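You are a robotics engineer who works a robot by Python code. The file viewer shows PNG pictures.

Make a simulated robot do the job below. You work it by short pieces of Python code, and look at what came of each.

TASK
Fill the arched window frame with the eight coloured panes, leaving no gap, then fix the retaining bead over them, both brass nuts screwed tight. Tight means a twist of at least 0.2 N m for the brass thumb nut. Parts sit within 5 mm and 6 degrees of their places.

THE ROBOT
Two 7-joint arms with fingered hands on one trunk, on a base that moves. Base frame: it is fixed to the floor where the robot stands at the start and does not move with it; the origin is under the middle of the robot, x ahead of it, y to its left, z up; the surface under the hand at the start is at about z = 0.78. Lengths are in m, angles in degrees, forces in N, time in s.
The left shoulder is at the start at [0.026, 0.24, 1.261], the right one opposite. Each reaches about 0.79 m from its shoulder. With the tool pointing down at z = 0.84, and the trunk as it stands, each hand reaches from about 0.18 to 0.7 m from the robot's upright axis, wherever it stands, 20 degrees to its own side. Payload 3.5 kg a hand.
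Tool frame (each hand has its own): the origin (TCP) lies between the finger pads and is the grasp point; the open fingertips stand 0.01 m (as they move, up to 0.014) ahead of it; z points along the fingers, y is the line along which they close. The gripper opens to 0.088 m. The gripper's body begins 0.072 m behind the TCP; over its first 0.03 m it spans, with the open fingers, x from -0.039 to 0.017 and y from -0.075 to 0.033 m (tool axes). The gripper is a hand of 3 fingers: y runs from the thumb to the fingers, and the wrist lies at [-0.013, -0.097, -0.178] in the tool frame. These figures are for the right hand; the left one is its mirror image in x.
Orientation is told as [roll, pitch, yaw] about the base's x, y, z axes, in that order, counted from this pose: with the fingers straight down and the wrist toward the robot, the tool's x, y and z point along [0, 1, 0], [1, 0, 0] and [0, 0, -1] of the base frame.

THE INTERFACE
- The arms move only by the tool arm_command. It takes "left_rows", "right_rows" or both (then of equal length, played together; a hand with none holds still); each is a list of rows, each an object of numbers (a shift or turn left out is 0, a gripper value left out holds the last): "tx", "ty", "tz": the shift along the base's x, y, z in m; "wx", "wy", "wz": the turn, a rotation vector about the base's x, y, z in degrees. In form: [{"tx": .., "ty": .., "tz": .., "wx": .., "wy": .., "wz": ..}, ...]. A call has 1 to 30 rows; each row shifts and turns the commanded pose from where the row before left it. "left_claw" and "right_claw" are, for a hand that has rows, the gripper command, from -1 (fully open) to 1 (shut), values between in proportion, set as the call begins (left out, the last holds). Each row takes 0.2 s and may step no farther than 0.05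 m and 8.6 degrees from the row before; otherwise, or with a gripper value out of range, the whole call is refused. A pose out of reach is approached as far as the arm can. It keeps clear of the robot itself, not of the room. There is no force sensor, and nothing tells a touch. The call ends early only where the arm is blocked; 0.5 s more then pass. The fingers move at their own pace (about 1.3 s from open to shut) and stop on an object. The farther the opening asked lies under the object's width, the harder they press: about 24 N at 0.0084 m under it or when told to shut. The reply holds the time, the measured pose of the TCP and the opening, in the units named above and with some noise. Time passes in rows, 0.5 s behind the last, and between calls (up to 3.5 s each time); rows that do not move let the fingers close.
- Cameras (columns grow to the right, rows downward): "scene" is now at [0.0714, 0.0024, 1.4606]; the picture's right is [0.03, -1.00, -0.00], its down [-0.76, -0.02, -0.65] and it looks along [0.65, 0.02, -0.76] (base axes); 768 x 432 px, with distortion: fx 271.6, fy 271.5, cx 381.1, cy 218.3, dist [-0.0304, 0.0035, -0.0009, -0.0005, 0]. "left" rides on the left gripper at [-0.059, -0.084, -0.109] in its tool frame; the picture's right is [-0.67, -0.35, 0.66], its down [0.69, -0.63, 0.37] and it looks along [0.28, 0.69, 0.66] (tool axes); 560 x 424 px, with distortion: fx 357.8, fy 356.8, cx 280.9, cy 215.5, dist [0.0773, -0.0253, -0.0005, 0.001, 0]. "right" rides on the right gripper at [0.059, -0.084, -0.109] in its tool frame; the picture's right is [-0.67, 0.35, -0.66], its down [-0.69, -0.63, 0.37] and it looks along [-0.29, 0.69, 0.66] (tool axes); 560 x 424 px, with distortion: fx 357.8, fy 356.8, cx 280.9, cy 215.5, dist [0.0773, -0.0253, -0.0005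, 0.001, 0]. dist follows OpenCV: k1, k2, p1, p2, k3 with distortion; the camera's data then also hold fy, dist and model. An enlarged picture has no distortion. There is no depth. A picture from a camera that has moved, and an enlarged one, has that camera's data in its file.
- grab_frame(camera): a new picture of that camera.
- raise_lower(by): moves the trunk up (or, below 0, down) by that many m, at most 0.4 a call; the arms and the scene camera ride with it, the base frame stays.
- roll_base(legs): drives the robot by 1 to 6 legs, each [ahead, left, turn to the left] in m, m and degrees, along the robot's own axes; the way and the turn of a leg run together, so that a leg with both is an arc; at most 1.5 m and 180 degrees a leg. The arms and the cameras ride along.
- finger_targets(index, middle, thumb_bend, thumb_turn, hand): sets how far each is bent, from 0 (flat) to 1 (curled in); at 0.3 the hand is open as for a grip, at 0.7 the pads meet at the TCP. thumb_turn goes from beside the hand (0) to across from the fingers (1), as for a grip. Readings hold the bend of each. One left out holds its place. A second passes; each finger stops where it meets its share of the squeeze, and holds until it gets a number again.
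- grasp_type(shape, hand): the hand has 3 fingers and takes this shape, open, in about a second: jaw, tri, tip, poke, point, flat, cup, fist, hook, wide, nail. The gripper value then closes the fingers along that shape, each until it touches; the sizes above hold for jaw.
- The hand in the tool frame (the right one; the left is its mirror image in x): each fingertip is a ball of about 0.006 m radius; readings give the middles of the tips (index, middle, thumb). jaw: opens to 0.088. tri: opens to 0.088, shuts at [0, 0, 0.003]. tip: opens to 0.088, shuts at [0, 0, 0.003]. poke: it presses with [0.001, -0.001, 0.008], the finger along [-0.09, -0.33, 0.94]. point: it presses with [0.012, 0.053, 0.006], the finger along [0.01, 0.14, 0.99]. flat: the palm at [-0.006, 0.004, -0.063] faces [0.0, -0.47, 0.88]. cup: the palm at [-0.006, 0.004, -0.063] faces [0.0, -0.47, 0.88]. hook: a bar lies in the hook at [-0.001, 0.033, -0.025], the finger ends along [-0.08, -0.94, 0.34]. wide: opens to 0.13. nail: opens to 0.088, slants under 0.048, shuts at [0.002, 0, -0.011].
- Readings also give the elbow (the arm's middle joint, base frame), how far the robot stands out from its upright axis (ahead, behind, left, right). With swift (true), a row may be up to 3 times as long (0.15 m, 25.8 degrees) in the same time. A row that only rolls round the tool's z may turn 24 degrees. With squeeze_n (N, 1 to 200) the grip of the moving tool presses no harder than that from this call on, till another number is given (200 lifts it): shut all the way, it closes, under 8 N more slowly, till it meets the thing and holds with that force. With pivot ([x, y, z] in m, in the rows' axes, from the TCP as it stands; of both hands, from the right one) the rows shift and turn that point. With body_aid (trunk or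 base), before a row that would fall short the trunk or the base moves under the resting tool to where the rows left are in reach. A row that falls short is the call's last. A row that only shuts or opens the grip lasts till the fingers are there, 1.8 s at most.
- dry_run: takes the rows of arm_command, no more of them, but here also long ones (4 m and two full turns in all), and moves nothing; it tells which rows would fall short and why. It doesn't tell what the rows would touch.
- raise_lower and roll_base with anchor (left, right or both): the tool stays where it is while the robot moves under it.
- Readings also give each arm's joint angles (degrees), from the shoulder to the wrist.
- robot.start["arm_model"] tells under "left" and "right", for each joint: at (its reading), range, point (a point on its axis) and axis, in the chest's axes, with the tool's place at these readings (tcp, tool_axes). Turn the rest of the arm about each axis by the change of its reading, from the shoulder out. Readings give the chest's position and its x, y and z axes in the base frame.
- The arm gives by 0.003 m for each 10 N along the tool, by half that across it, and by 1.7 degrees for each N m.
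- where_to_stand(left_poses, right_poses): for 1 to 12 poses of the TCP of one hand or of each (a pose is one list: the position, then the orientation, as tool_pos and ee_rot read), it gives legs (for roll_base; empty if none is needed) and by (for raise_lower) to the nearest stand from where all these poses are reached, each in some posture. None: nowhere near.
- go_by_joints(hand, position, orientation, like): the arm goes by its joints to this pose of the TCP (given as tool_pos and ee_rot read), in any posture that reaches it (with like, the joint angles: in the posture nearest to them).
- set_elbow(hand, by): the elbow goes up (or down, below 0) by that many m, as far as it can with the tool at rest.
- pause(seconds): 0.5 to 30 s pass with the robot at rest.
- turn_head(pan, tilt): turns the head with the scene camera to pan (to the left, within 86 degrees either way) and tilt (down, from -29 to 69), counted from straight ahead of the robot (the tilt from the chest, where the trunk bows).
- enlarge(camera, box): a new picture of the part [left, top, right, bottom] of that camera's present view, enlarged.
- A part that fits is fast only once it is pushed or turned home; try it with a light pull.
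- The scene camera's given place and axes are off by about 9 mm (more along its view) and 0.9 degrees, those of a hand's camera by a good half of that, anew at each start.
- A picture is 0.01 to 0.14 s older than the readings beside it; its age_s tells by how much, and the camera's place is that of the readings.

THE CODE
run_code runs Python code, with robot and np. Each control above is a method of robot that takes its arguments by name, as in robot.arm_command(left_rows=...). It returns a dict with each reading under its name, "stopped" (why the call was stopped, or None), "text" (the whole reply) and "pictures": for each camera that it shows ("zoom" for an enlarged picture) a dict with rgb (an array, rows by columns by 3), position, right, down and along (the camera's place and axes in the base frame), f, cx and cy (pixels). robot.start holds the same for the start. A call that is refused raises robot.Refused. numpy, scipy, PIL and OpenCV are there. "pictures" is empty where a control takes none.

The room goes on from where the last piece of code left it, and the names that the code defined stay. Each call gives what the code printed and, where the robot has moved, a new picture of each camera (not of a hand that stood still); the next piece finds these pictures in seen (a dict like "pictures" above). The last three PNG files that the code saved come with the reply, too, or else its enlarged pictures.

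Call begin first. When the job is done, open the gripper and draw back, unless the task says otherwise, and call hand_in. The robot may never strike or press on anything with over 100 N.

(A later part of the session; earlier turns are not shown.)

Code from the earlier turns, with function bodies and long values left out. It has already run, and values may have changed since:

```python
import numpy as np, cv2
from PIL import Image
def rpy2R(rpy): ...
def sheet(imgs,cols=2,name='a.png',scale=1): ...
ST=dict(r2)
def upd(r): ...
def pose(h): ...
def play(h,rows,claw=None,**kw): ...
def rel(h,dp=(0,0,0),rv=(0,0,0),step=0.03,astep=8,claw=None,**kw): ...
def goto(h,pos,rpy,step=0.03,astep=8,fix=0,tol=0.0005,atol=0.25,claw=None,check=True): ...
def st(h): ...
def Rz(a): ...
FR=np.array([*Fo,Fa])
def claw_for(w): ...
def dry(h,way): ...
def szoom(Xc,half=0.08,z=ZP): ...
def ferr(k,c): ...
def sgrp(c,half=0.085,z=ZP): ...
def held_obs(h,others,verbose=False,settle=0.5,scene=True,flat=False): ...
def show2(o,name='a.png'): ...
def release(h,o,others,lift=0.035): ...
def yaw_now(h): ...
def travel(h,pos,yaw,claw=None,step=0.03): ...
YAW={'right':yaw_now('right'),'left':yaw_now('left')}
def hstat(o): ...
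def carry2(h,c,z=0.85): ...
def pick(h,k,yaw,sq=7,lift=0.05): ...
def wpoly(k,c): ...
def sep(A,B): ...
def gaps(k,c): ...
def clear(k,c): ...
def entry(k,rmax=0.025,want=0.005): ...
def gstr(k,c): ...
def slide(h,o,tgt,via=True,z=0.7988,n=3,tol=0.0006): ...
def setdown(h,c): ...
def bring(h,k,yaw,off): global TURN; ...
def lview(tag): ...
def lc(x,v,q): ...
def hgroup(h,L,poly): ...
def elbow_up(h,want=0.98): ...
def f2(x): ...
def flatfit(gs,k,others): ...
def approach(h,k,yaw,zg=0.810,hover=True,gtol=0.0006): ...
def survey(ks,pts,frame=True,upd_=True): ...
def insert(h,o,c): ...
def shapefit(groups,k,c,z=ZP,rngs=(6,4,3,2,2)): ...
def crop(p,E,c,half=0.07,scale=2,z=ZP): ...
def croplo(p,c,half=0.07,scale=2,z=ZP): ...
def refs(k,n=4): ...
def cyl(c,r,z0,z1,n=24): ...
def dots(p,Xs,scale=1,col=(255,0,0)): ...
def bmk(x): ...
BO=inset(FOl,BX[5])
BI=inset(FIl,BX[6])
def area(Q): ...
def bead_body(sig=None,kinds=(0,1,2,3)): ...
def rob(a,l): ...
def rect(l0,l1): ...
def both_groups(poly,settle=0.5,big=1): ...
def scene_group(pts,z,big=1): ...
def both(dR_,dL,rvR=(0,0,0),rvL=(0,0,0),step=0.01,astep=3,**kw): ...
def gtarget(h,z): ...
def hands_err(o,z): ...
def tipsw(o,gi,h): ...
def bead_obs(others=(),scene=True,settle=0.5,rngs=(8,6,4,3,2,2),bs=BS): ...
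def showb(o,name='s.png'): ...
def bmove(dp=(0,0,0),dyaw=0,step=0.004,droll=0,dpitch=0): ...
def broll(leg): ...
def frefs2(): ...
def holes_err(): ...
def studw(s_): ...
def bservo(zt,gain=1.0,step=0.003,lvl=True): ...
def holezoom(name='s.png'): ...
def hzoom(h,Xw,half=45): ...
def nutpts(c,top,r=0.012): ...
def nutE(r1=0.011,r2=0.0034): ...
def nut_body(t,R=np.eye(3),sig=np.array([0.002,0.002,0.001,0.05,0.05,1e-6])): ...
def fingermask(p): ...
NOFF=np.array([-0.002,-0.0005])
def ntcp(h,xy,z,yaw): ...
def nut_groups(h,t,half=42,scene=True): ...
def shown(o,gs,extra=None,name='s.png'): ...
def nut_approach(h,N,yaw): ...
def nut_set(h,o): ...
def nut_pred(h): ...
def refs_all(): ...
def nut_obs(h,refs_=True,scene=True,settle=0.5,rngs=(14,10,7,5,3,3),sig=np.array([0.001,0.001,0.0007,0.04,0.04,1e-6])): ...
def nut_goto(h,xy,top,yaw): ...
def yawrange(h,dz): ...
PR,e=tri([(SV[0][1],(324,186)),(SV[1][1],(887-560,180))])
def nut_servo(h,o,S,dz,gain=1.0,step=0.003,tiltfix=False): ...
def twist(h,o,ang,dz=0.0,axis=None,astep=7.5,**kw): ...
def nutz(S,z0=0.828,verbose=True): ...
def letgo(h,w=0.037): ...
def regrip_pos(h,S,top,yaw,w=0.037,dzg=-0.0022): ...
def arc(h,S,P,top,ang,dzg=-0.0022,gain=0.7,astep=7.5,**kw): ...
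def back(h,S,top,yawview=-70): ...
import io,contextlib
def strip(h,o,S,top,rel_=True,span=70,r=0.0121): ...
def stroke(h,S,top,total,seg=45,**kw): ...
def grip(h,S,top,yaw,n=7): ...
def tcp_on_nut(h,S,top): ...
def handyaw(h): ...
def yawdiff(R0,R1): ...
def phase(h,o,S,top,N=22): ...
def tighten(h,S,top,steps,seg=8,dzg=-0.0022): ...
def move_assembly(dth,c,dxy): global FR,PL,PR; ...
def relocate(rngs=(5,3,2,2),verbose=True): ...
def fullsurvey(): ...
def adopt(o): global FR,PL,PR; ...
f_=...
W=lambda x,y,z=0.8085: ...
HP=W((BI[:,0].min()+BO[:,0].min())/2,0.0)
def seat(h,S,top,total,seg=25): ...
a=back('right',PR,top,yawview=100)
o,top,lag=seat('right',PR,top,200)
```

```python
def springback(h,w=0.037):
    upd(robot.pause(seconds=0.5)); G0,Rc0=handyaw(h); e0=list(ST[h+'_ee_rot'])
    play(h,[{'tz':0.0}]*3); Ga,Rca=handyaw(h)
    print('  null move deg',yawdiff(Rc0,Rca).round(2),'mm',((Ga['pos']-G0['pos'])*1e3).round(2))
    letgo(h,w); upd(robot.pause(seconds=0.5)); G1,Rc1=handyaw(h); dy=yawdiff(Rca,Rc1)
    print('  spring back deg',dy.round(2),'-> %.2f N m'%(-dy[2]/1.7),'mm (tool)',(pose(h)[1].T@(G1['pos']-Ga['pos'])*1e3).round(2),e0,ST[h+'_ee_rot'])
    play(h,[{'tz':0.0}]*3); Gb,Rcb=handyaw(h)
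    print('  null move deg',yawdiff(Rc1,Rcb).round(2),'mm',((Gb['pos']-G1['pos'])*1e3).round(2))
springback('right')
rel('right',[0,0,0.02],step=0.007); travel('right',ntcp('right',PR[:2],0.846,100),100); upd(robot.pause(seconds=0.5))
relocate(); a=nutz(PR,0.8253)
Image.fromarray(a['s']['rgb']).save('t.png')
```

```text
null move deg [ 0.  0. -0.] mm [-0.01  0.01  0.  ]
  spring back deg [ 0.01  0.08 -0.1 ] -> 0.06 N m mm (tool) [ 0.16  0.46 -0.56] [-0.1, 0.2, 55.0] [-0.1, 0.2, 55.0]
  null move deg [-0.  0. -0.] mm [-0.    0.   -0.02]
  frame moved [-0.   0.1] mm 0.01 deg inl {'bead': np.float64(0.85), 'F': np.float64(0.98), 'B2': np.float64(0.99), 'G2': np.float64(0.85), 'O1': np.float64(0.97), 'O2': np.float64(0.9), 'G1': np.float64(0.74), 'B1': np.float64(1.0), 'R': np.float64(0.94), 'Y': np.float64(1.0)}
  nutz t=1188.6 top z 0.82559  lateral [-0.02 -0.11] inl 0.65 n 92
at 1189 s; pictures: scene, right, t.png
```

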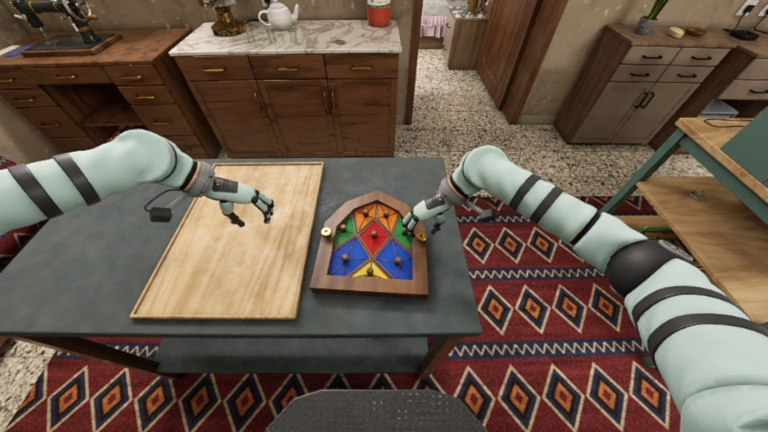

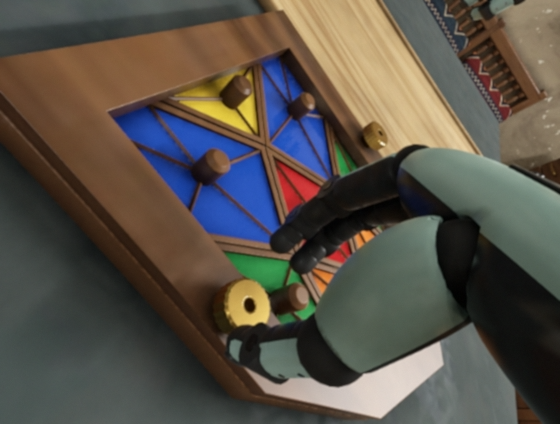

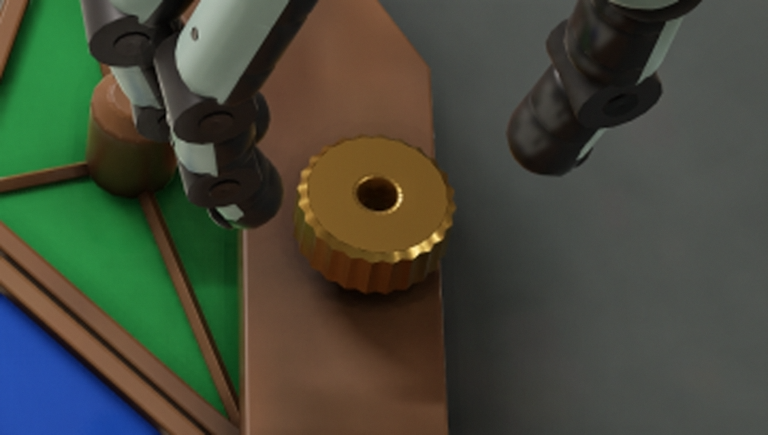

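```python
def steady(h,loc,yaw,depth=0.005):
    P=W(*loc); travel(h,(P[0],P[1],0.89),yaw,claw=claw_for(0.04))
    P=ntcp(h,P[:2],0.8085,yaw); goto(h,[P[0],P[1],0.826],[0,0,yaw],step=0.015)
    play(h,[{'tz':0.0}],claw=claw_for(0.04),squeeze_n=200); z0=pose(h)[0][2]; cmd=z0
    for k in range(int(round((z0-0.8175+depth)/0.002))):
        rel(h,[0,0,-0.002]); cmd-=0.002; print('   cmd %.4f'%cmd,pose(h)[0],ST[h+'_bend'],np.round(np.array(ST[h+'_fingertips'])[:,2]*1e3,1))
steady('left',(-0.0107,0.0),-90); st('left')
s=szoom(W(-0.01,0)[:2],0.07,0.82); q=hzoom('left',W(-0.01,0),110); sheet([s['rgb'],q['rgb']],2,'t.png')
```

```text
cmd 0.8226 [ 0.543  -0.2641  0.8219] [0.52, 0.52, 0.53, 1.0] [4.  3.7 2.9]
   cmd 0.8206 [ 0.5446 -0.2641  0.8196] [0.52, 0.52, 0.53, 1.0] [4.  3.7 2.9]
   cmd 0.8186 [ 0.5445 -0.265   0.8181] [0.52, 0.52, 0.53, 1.0] [4.  3.7 2.9]
   cmd 0.8166 [ 0.5433 -0.2652  0.818 ] [0.53, 0.52, 0.52, 1.0] [4.  3.4 2.9]
   cmd 0.8146 [ 0.5431 -0.2649  0.8177] [0.52, 0.52, 0.52, 1.0] [3.1 3.3 2.9]
   cmd 0.8126 [ 0.5433 -0.265   0.8175] [0.52, 0.52, 0.52, 1.0] [3.2 3.3 2. ]
left t 1196.3 [0.5433, -0.265, 0.8175] [0.0, 0.1, -89.8] w 0.0404 el [0.4475, 0.0845, 1.0734] q [67.8, 45.3, -80.0, 105.8, 96.0, -48.1, -12.4]
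at 1196 s; pictures: scene, left, t.png
```

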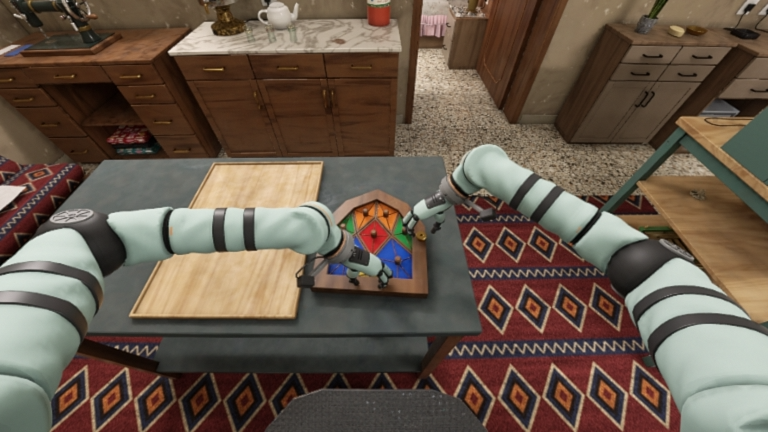

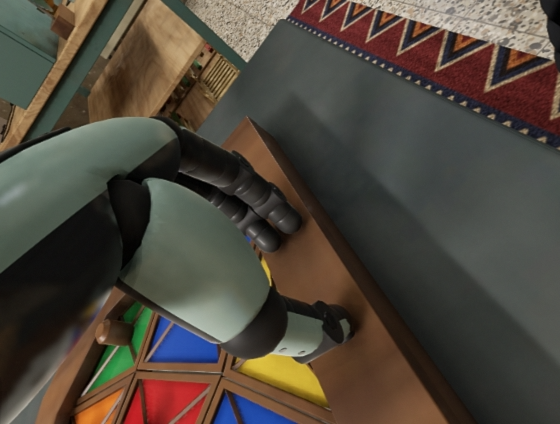

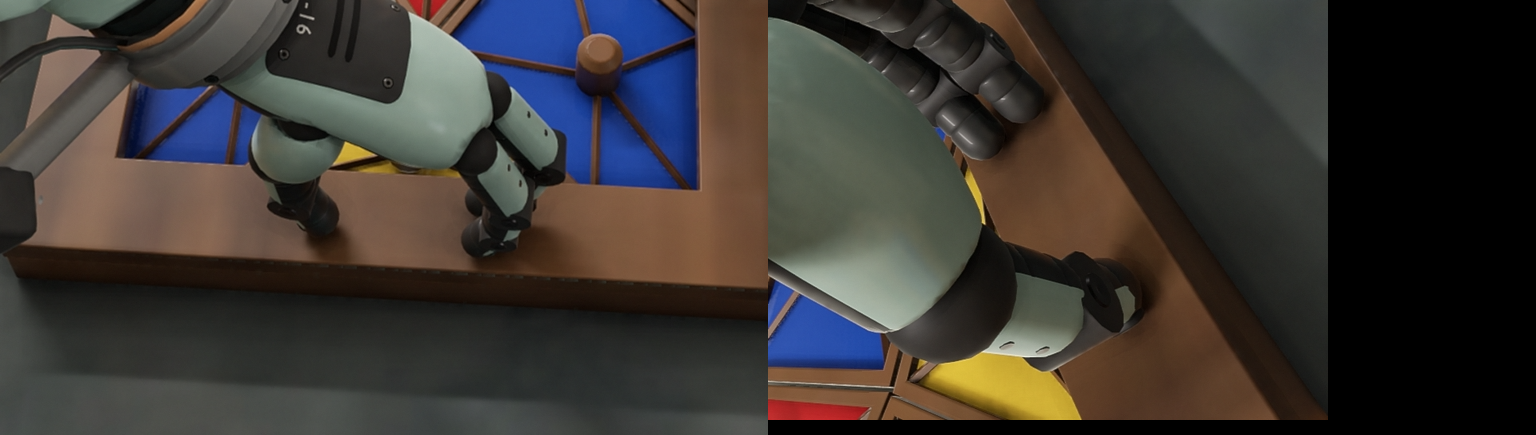

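```python
def sphase(S,top):
    a=nutz(S,top,verbose=False); X=a['X']
    ph,qy,im=phase(None,dict(G=[dict(pics=[a['s']])]),X,X[2]); return ph,qy,im,a
LOG=[]
def tight2(h,S,top,steps,seg=6,shift=0.0,ref=None):
    P=360/22; ims=[]
    if ref is None:
        G,Rc=handyaw(h); ph,qy,im,a=sphase(S,top); o=tcp_on_nut(h,S,top); hp,_,him=phase(h,o,S,top)
        ref=dict(Rc=Rc,cmd=0.0,ph=ph,hp=hp,nut=0.0,hnut=0.0); ims.append(np.concatenate([im,him],1))
        print('  start',ST[h+'_ee_rot'],np.round(np.array(ST[h+'_fingertips'])*1e3,1).tolist(),ST[h+'_gripper_width'])
    for k in range(steps):
        y0=YAW[h]; d=ntcp(h,S[:2],0,y0-seg)-ntcp(h,S[:2],0,y0)+rpy2R([0,0,y0-seg/2])@np.array([shift,0,0])
        r=rel(h,d,[0,0,-seg],astep=3); YAW[h]-=seg; ref['cmd']-=seg
        G,Rc=handyaw(h); dy=yawdiff(ref['Rc'],Rc)[2]
        ph,qy,im,a=sphase(S,top); o=tcp_on_nut(h,S,top); hp,hq,him=phase(h,o,S,top); ims.append(np.concatenate([im,him],1))
        ref['nut']+=(ref['ph']-ph+5)%P-5; ref['ph']=ph; ref['hnut']+=(ref['hp']-hp+5)%P-5; ref['hp']=hp
        nt=pose(h)[1].T@(np.array([S[0],S[1],top])-G['pos'])
        print('  yaw %d give %.2f nut %.1f/%.1f (q %.2f %.2f)'%(YAW[h],dy-ref['cmd'],ref['nut'],ref['hnut'],qy,hq),'nut in hand',(nt*1e3).round(1),np.round(np.array(ST[h+'_fingertips'])[:,:2]*1e3,1).tolist(),ST[h+'_bend'][3])
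        if r['stopped'] or abs(ST[h+'_fingertips'][2][0]-nt[0])>0.0065: print('  halt'); break
    Image.fromarray(np.concatenate(ims,0)).save('u.png'); sheet([a['s']['rgb'],o['gs'][0]['pics'][0]['rgb']],2,'t.png')
    return ref
top=0.8254
grip('right',PR,top,130)
play('right',[{'tz':0.0}]*4,claw=1,squeeze_n=15)
ref=tight2('right',PR,top,5)
```

```text
3 inl 0.39 [ 0.1  0.7 -1. ] [-0.7  0.8 -0.3]
  start [-0.1, -0.4, 129.9] [[4.8, 14.7, 3.7], [-9.5, 15.5, 3.0], [0.2, -14.6, 2.0]] 0.0182
  yaw 124 give 0.19 nut 1.7/0.9 (q 0.44 0.38) nut in hand [-2.5  0.4 -3.1] [[6.1, 13.9], [-10.7, 16.1], [-1.0, -14.3]] 1.0
  yaw 118 give 0.45 nut 1.2/6.4 (q 0.52 0.35) nut in hand [-2.2 -0.1 -3.2] [[5.0, 14.7], [-8.9, 16.4], [-2.6, -15.3]] 1.0
  yaw 112 give 0.61 nut 6.7/13.7 (q 0.76 0.35) nut in hand [-2.4  0.  -2.9] [[5.6, 13.5], [-8.9, 16.4], [-2.2, -16.3]] 1.0
  yaw 106 give 0.32 nut 16.2/23.7 (q 0.64 0.52) nut in hand [-1.7 -0.8 -2.4] [[5.6, 13.5], [-8.8, 15.1], [0.3, -16.3]] 1.0
  yaw 100 give 0.67 nut 21.5/28.8 (q 0.66 0.69) nut in hand [-2.8 -0.3 -1.9] [[5.6, 13.5], [-8.8, 15.1], [0.3, -16.3]] 1.0
at 1211 s; pictures: scene, right, u.png, t.png
```

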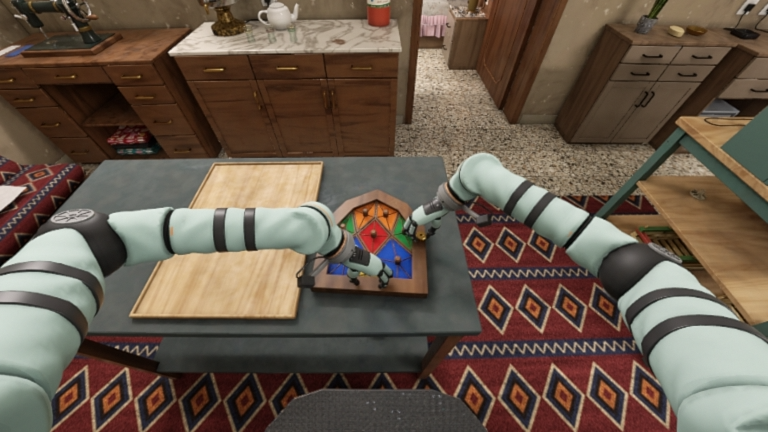

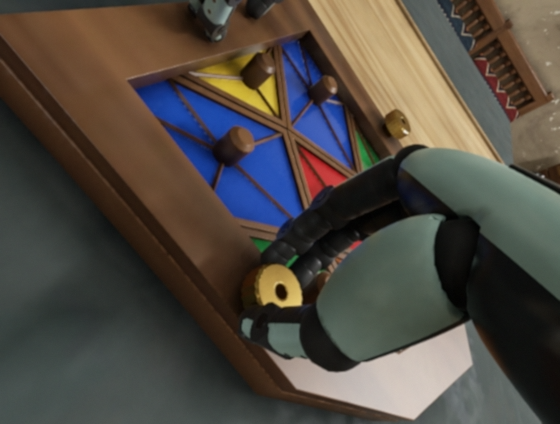

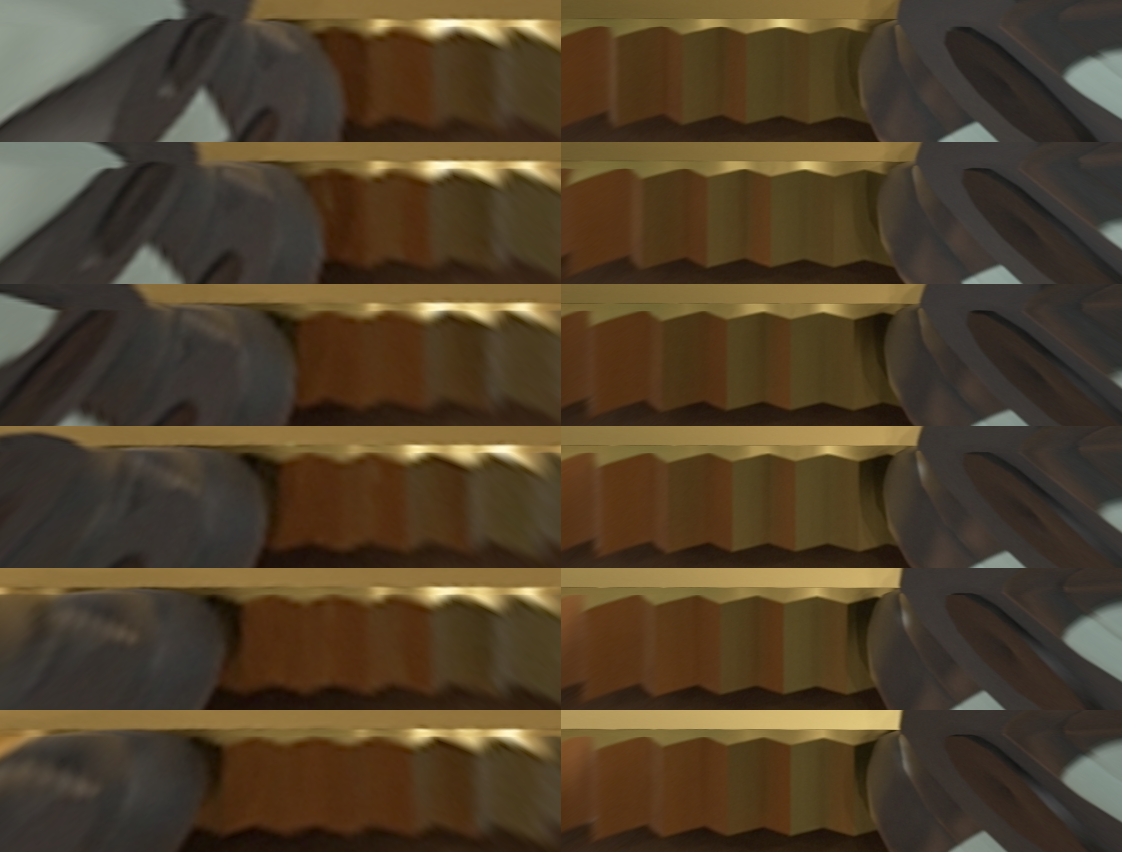

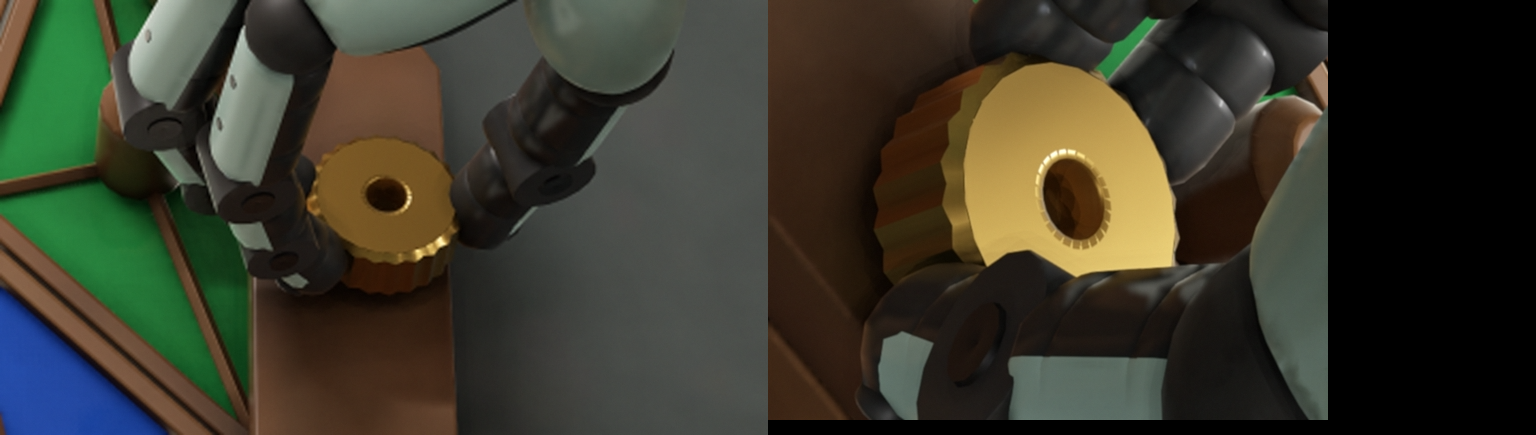

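```python
ref=tight2('right',PR,top,6,ref=ref)
```

```text
yaw 94 give 0.52 nut 26.7/34.1 (q 0.56 0.62) nut in hand [-3.  -0.6 -1.8] [[5.6, 13.5], [-8.8, 15.1], [-1.5, -15.9]] 1.0
  yaw 88 give 0.34 nut 28.9/37.4 (q 0.53 0.67) nut in hand [-1.9  0.2 -2.2] [[4.7, 13.9], [-8.5, 13.9], [-0.7, -15.8]] 1.0
  yaw 82 give 0.13 nut 28.5/38.1 (q 0.67 0.63) nut in hand [-0.9  0.  -1.7] [[4.7, 13.9], [-8.5, 13.9], [-0.7, -15.9]] 1.0
  yaw 76 give 0.45 nut 30.3/40.4 (q 0.69 0.64) nut in hand [-1.   0.2 -1.6] [[5.4, 14.7], [-8.5, 13.9], [-1.5, -15.7]] 1.0
  yaw 70 give 0.60 nut 34.8/44.6 (q 0.65 0.53) nut in hand [-0.9  0.2 -1.5] [[5.4, 14.7], [-10.3, 14.0], [-1.5, -15.7]] 1.0
  yaw 64 give 0.45 nut 36.2/47.9 (q 0.35 0.79) nut in hand [-3.4 -0.5 -1.3] [[4.1, 11.7], [-10.3, 14.0], [9.4, -11.6]] 0.96
  halt
at 1217 s; pictures: scene, right, u.png, t.png
```

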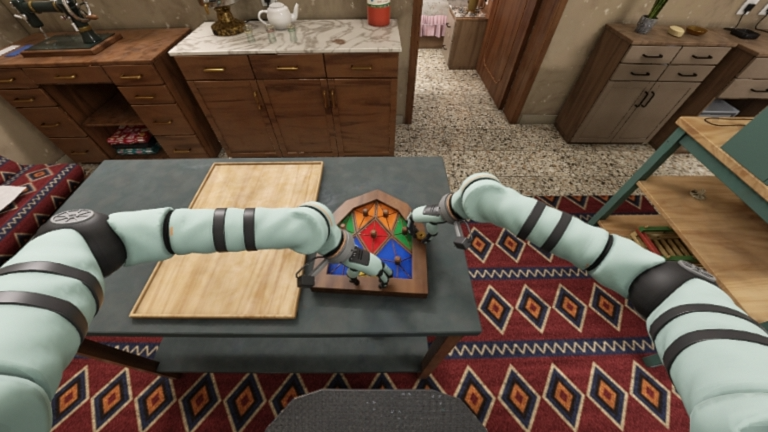

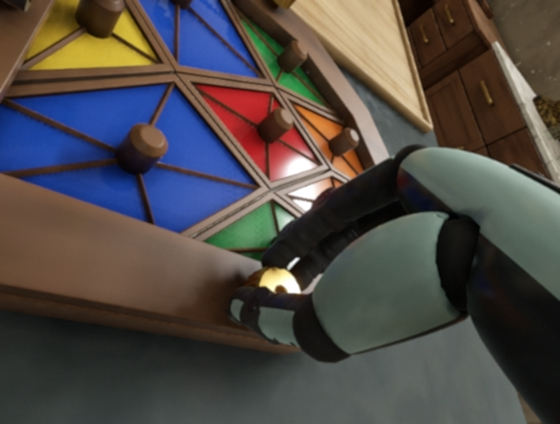

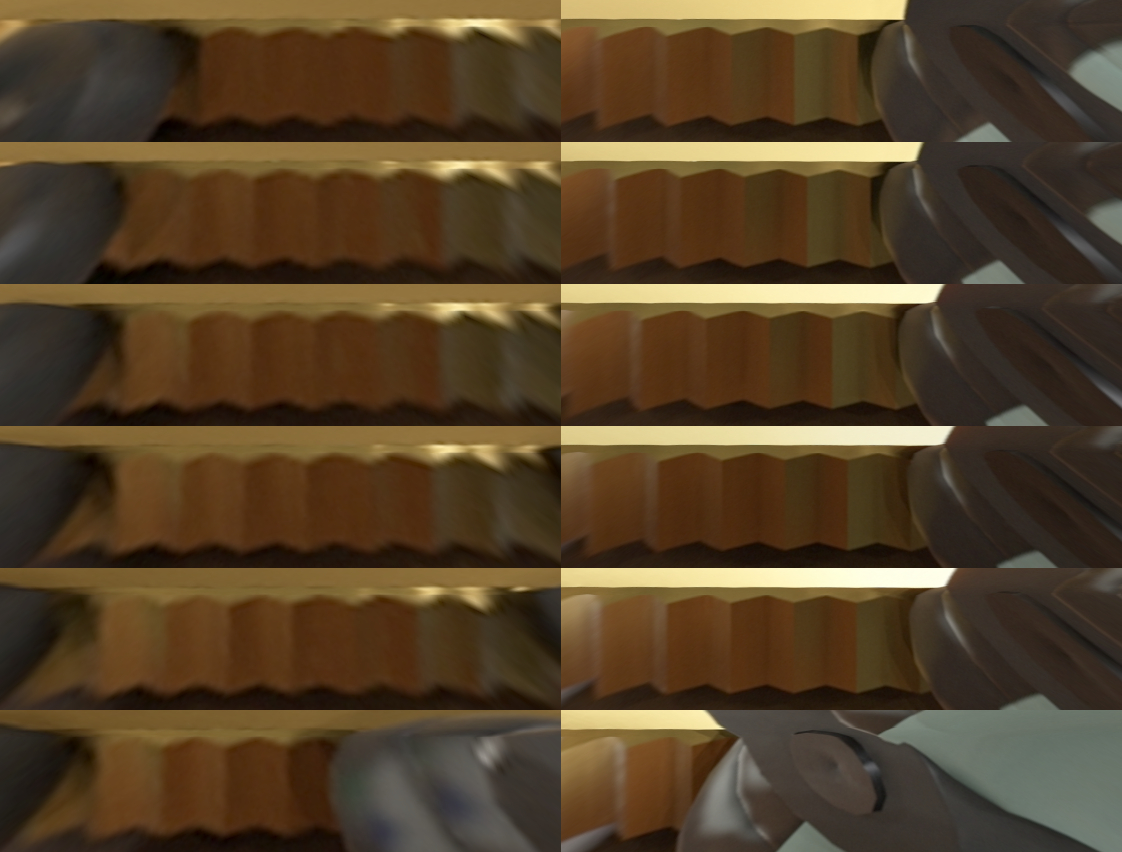

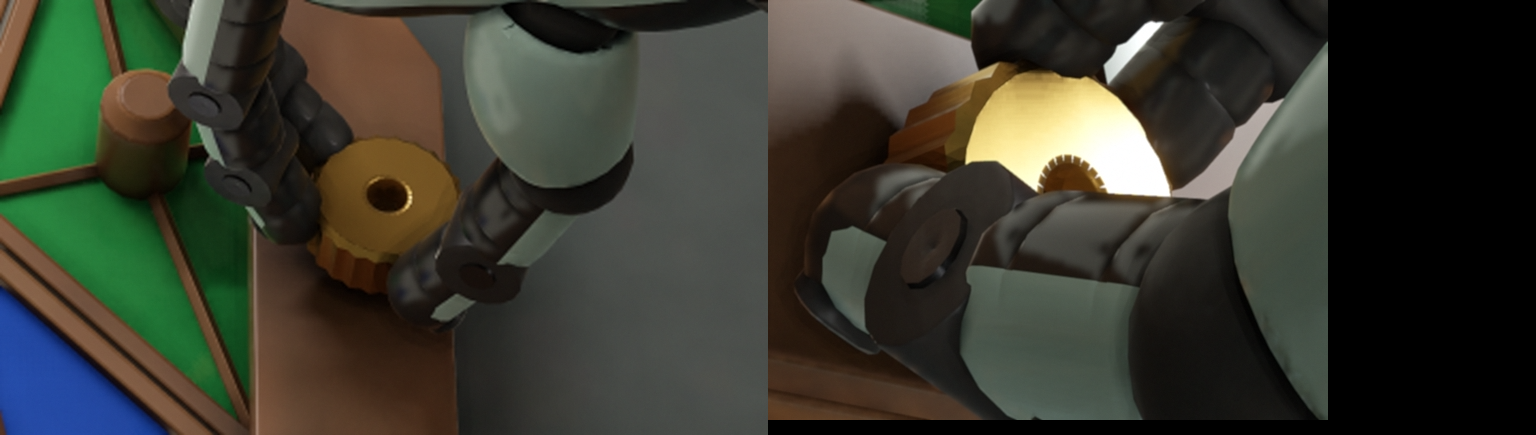

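```python
springback('right',0.04)
ph,qy,im,a=sphase(PR,top); print(ph,ref['ph'],a['X']); st('left'); st('right'); relocate()
Image.fromarray(a['s']['rgb']).save('t.png')
```

```text
null move deg [ 0.03 -0.01 -0.04] mm [0.13 0.1  0.2 ]
  spring back deg [-0.13 -0.05  0.05] -> -0.03 N m mm (tool) [-1.44 -1.75 -1.2 ] [-0.1, -0.3, 63.9] [-0.1, -0.3, 64.1]
  null move deg [ 0.01 -0.01  0.02] mm [ 1.73 -0.23 -1.34]
7.694592515793951 7.362317642337891 [ 0.6714 -0.3825  0.8254]
left t 1222.2 [0.544, -0.2669, 0.8167] [0.0, 0.0, -89.9] w 0.0408 el [0.4508, 0.0834, 1.071] q [67.7, 45.3, -79.9, 105.8, 95.8, -47.9, -12.6]
right t 1222.2 [0.6695, -0.3804, 0.8239] [-0.1, -0.2, 64.1] w 0.0399 el [0.4514, -0.695, 1.0168] q [51.5, 45.1, -52.5, 94.2, 84.6, -60.8, 5.1]
  frame moved [0.3 0. ] mm 0.00 deg inl {'bead': np.float64(0.81), 'F': np.float64(0.98), 'B2': np.float64(0.95), 'G2': np.float64(0.93), 'O1': np.float64(0.98), 'O2': np.float64(0.97), 'G1': np.float64(0.0), 'B1': np.float64(0.0), 'R': np.float64(0.87), 'Y': np.float64(0.0)}
at 1222 s; pictures: scene, right, t.png
```

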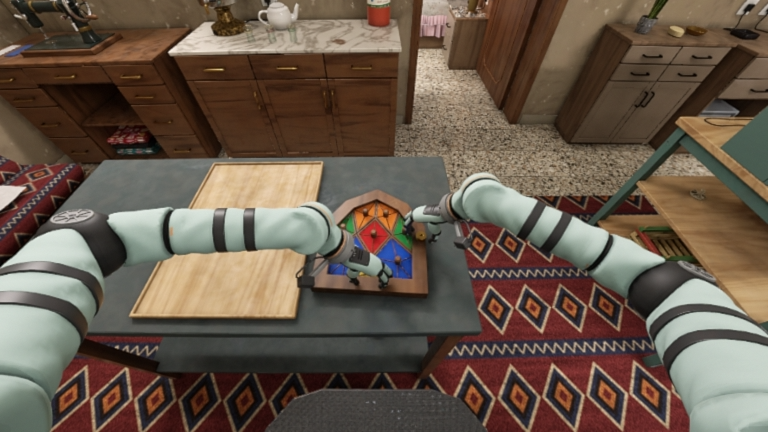

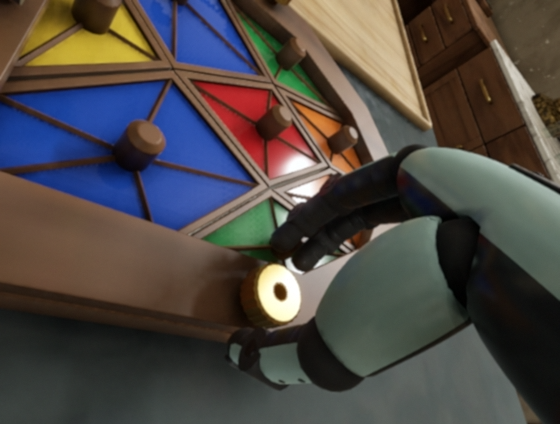

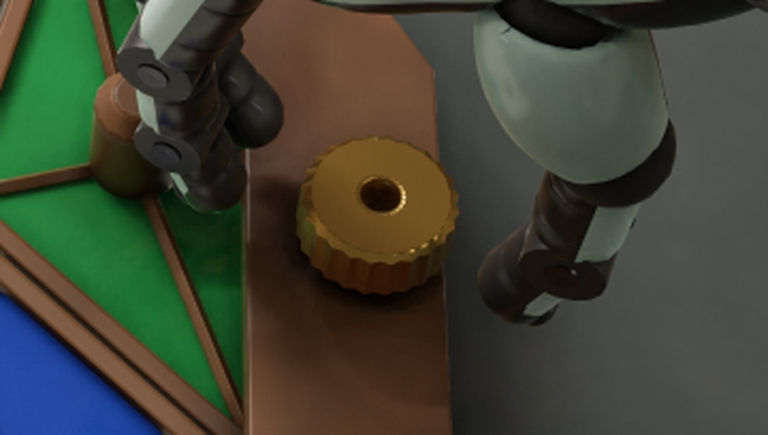

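```python
NOFF0=NOFF.copy()
def tight2(h,S,top,steps,seg=5,shift=0.0,ref=None,keep=0.5,zt=-0.0028):
    P=360/22; ims=[]
    if ref is None:
        G,Rc=handyaw(h); ph,qy,im,a=sphase(S,top); o=tcp_on_nut(h,S,top); hp,_,him=phase(h,o,S,top)
        ref=dict(Rc=Rc,cmd=0.0,ph=ph,hp=hp,nut=0.0,hnut=0.0,e0=ST[h+'_ee_rot'][2],nt=pose(h)[1].T@(np.array([S[0],S[1],top])-G['pos']),log=[]); ims.append(np.concatenate([im,him],1))
        print('  start',ST[h+'_ee_rot'],(ref['nt']*1e3).round(1),np.round(np.array(ST[h+'_fingertips'])*1e3,1).tolist(),ST[h+'_gripper_width'])
    for k in range(steps):
        y0=YAW[h]; g=NOFF*([1,1] if h=='right' else [-1,1]); e=np.clip((ref['nt']-[g[0],g[1],zt])*keep,-0.0007,0.0007)*[1,0,1]
        d=ntcp(h,S[:2],0,y0-seg)-ntcp(h,S[:2],0,y0)+rpy2R([0,0,y0-seg/2])@(np.array([shift,0,0])+e)
        r=rel(h,d,[0,0,-seg],astep=3); YAW[h]-=seg; ref['cmd']-=seg
        G,Rc=handyaw(h); dy=yawdiff(ref['Rc'],Rc)[2]
        ph,qy,im,a=sphase(S,top); o=tcp_on_nut(h,S,top); hp,hq,him=phase(h,o,S,top); ims.append(np.concatenate([im,him],1))
        ref['nut']+=(ref['ph']-ph+5)%P-5; ref['ph']=ph; ref['hnut']+=(ref['hp']-hp+5)%P-5; ref['hp']=hp
        nt=pose(h)[1].T@(np.array([S[0],S[1],top])-G['pos']); ref['nt']=nt
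        eg=(ST[h+'_ee_rot'][2]-ref['e0']-ref['cmd']+180)%360-180; ref['log'].append((YAW[h],dy-ref['cmd'],eg,ref['nut']))
        print('  yaw %d give %.2f/%.1f nut %.1f/%.1f (q %.2f %.2f)'%(YAW[h],dy-ref['cmd'],eg,ref['nut'],ref['hnut'],qy,hq),'nut in hand',(nt*1e3).round(1),np.round(np.array(ST[h+'_fingertips'])[:,:2]*1e3,1).tolist(),ST[h+'_bend'][3],ST[h+'_gripper_width'])
        if r['stopped'] or abs(ST[h+'_fingertips'][2][0]-nt[0])>0.007: print('  halt'); break
    Image.fromarray(np.concatenate(ims,0)).save('u.png'); sheet([a['s']['rgb'],o['gs'][0]['pics'][0]['rgb']],2,'t.png')
    return ref
NOFF=np.array([0.0005,-0.0005])
rel('right',[0,0,0.02],step=0.007)
grip('right',PR,top,130)
play('right',[{'tz':0.0}]*5,claw=1,squeeze_n=200)
ref=tight2('right',PR,top,5)
```

```text
4 inl 0.43 [0.8 0.2 0.1] [-0.4  0.  -0.8]
  start [-0.1, -0.2, 129.6] [-0.1 -1.1 -2.5] [[4.9, 13.8, 3.4], [-8.7, 11.1, 3.7], [-0.6, -17.0, 2.0]] 0.0147
  yaw 125 give 0.30/0.3 nut 2.1/0.3 (q 0.38 0.29) nut in hand [ 0.5 -1.9 -2.5] [[4.9, 13.8], [-10.3, 11.3], [-1.7, -17.1]] 1.0 0.0141
  yaw 120 give 0.51/0.5 nut 0.3/-4.0 (q 0.05 0.08) nut in hand [ 0.2 -1.2 -2.6] [[5.4, 12.5], [-8.8, 11.0], [-1.7, -17.1]] 1.0 0.0139
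  yaw 115 give 0.60/0.6 nut -0.8/-3.3 (q 0.67 0.35) nut in hand [-0.7 -2.8 -2.5] [[1.9, 11.7], [-9.6, 10.7], [-3.8, -17.1]] 1.0 0.0129
  yaw 110 give 0.79/0.8 nut 1.4/-0.9 (q 0.68 0.58) nut in hand [-0.5 -1.8 -2.9] [[3.9, 11.6], [-9.6, 10.7], [-3.8, -17.1]] 1.0 0.013
  yaw 105 give 0.82/0.7 nut 3.4/0.8 (q 0.42 0.65) nut in hand [ 1.  -2.3 -2. ] [[3.9, 11.6], [-9.6, 10.7], [-3.8, -17.1]] 1.0 0.0129
at 1240 s; pictures: scene, right, u.png, t.png
```

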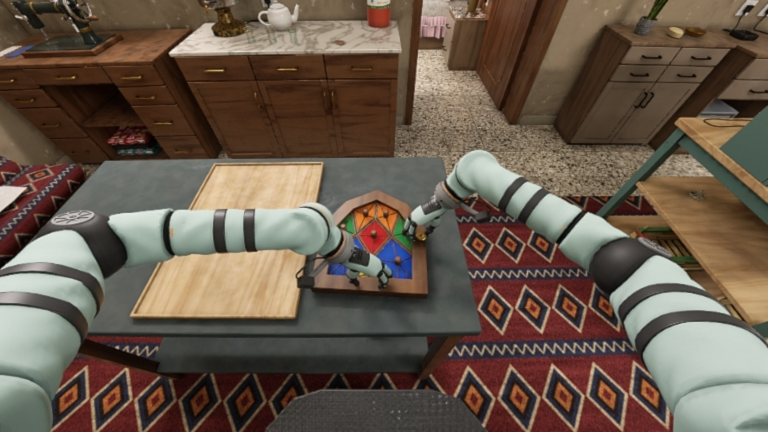

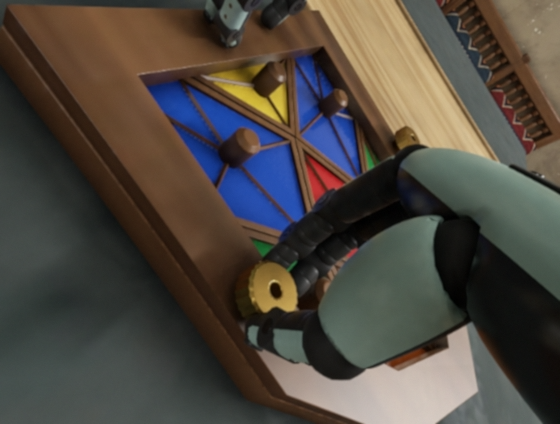

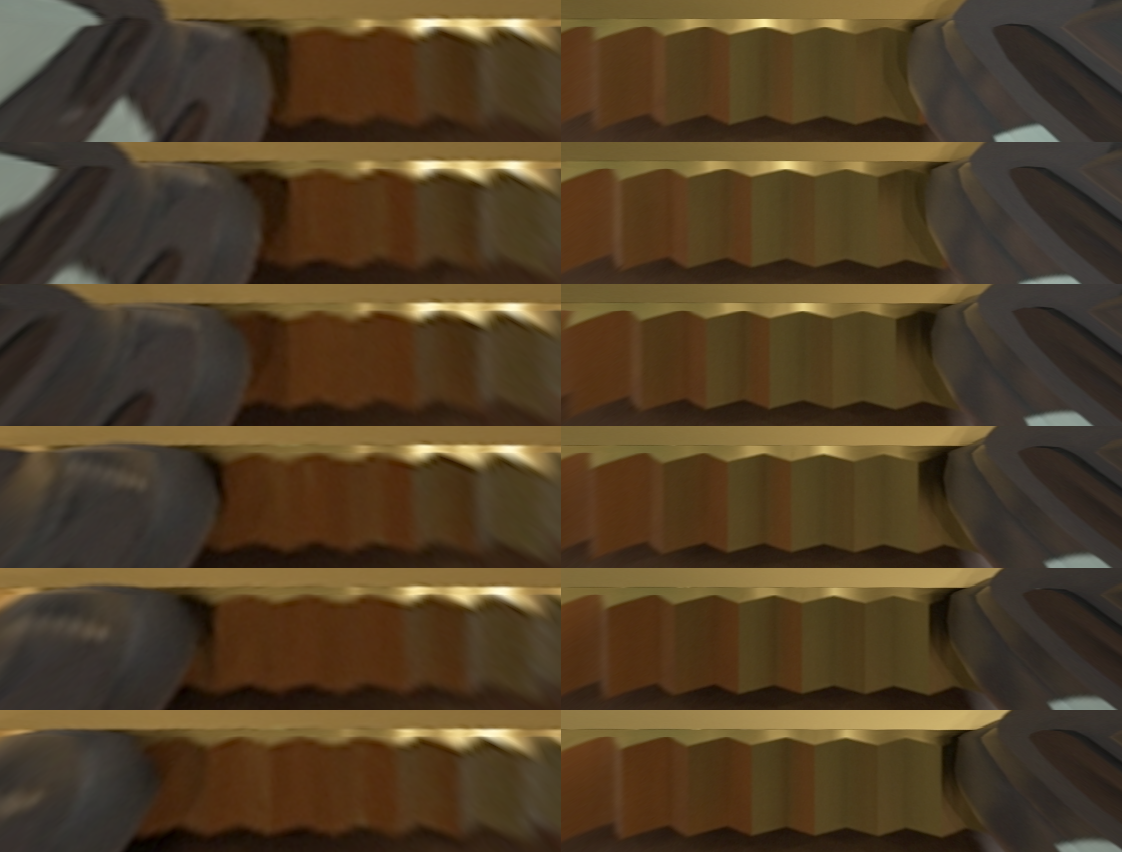

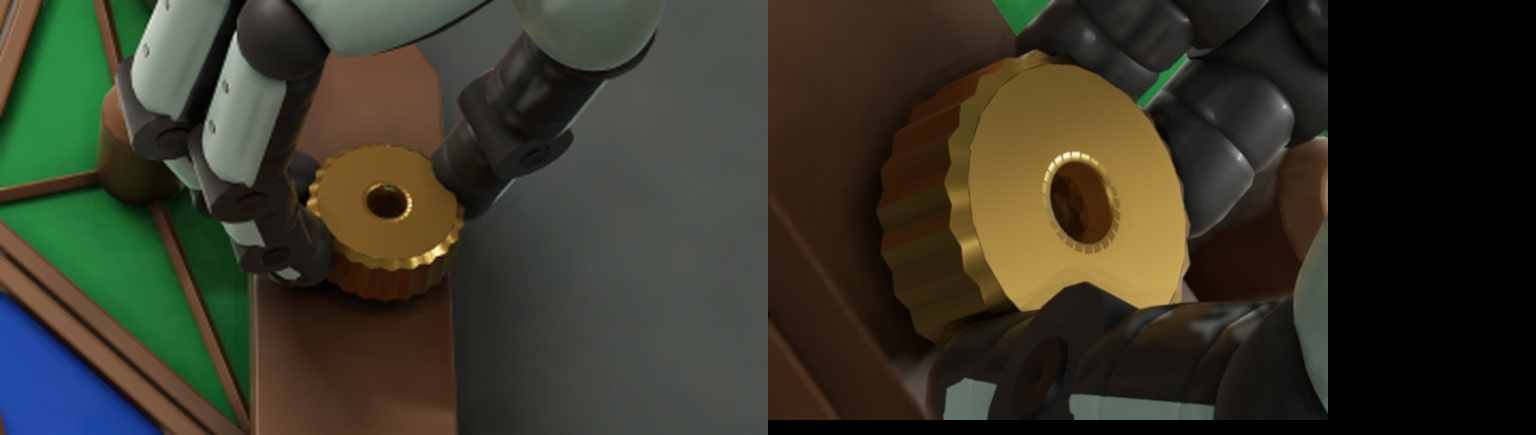

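```python
ref=tight2('right',PR,top,4,ref=ref)
```

```text
yaw 100 give 0.83/0.8 nut 9.1/8.6 (q 0.31 0.70) nut in hand [ 1.  -2.1 -2.7] [[4.4, 13.0], [-10.2, 10.1], [-2.2, -16.4]] 1.0 0.013
  yaw 95 give 0.99/0.9 nut 10.7/10.7 (q 0.29 0.71) nut in hand [ 0.6 -2.1 -2.2] [[4.4, 13.0], [-10.0, 10.4], [-3.2, -17.2]] 1.0 0.0128
  yaw 90 give 0.96/0.9 nut 16.2/14.1 (q 0.69 0.67) nut in hand [ 0.8 -1.6 -2.2] [[4.4, 13.0], [-10.1, 10.0], [-3.2, -17.2]] 1.0 0.0121
  yaw 85 give 0.85/0.9 nut 22.0/18.5 (q 0.60 0.58) nut in hand [ 1.1 -1.6 -3. ] [[4.4, 13.0], [-10.1, 10.0], [-3.2, -17.2]] 1.0 0.0125
at 1243 s; pictures: scene, right, u.png, t.png
```

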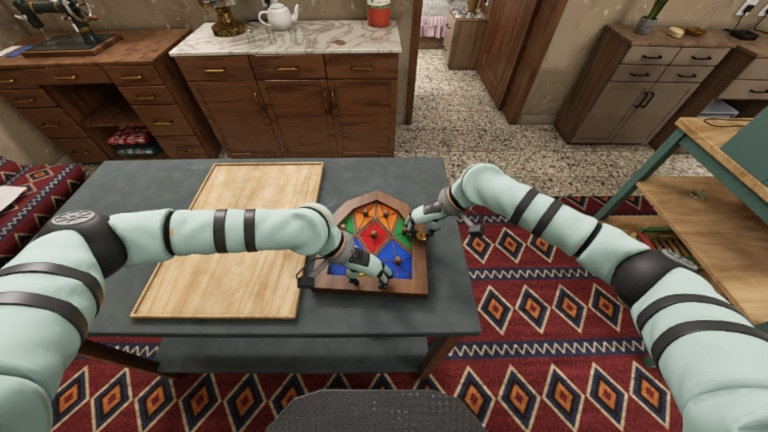

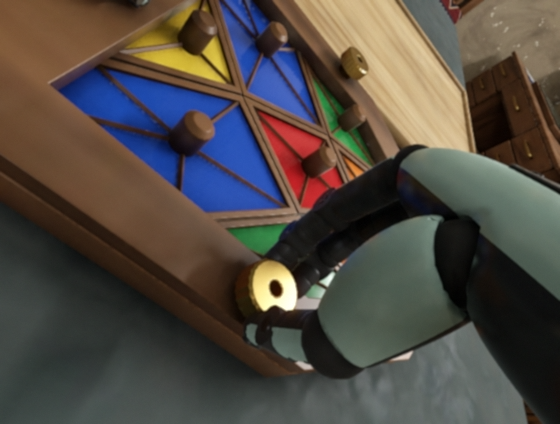

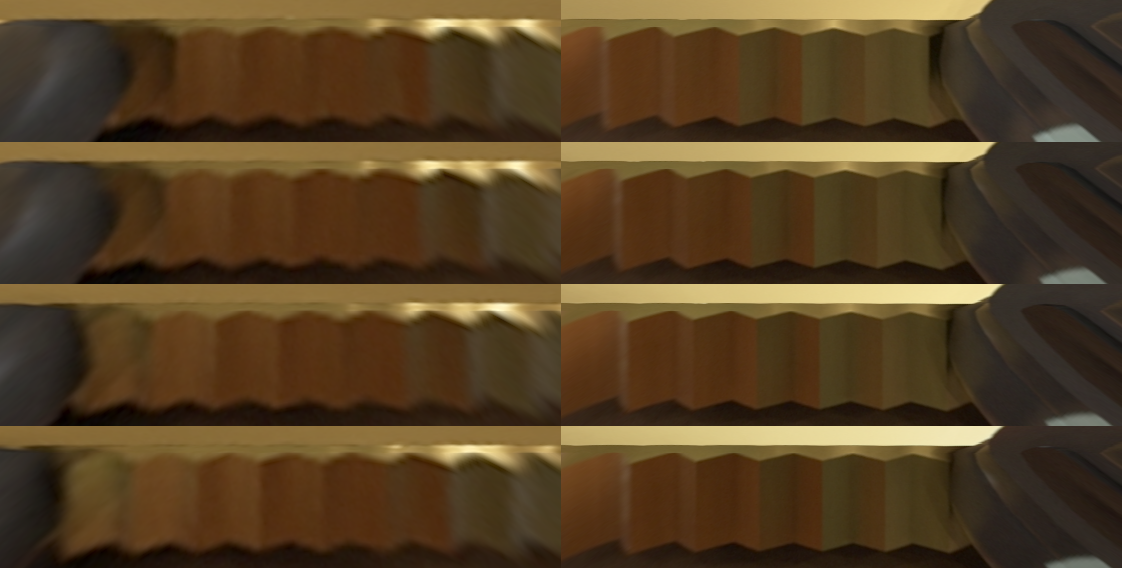

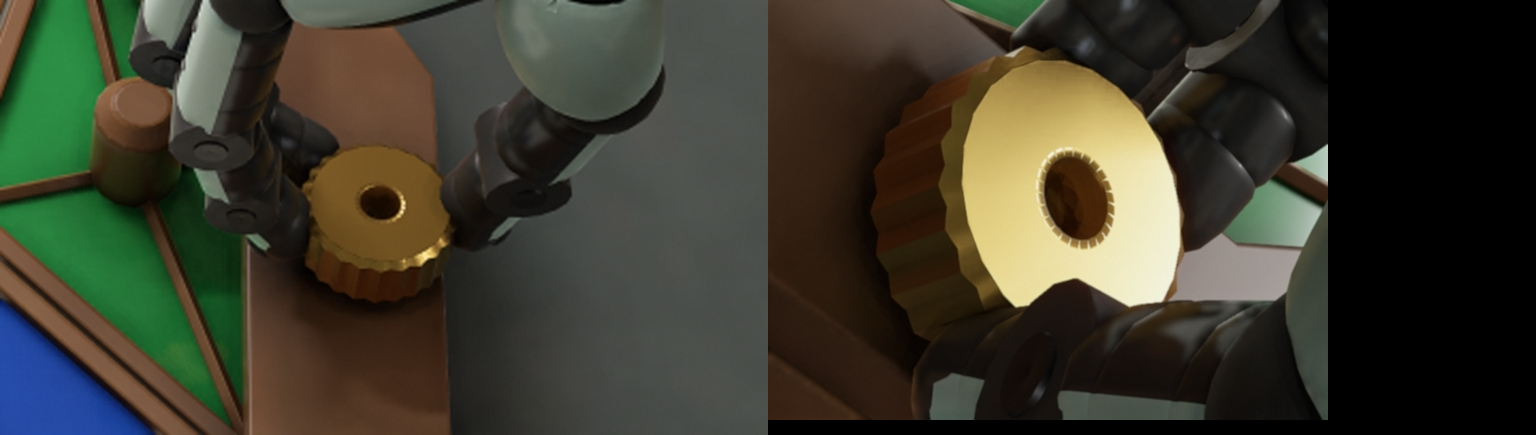

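```python
ref=tight2('right',PR,top,4,ref=ref)
```

```text
yaw 80 give 0.76/0.8 nut 22.6/18.0 (q 0.55 0.57) nut in hand [ 0.3 -2.2 -2.5] [[4.4, 13.0], [-9.7, 11.6], [-4.0, -16.7]] 1.0 0.0124
  yaw 75 give 0.71/0.5 nut 21.5/18.1 (q 0.66 0.72) nut in hand [ 4.8 -1.  -2.6] [[4.4, 13.8], [-9.7, 7.5], [-1.3, -15.3]] 1.0 0.0116
  yaw 70 give 0.22/0.0 nut 22.2/21.1 (q 0.64 0.74) nut in hand [ 5.4 -0.6 -3.5] [[3.7, 12.5], [-9.1, 3.6], [-1.3, -15.3]] 1.0 0.0114
   (fit failed)
  yaw 65 give 0.68/0.5 nut 22.7/17.8 (q 0.66 0.36) nut in hand [ 5.3 -0.7 -1.9] [[6.1, 12.0], [-9.1, 2.0], [-0.2, -13.3]] 1.0 0.0091
at 1246 s; pictures: scene, right, u.png, t.png
```

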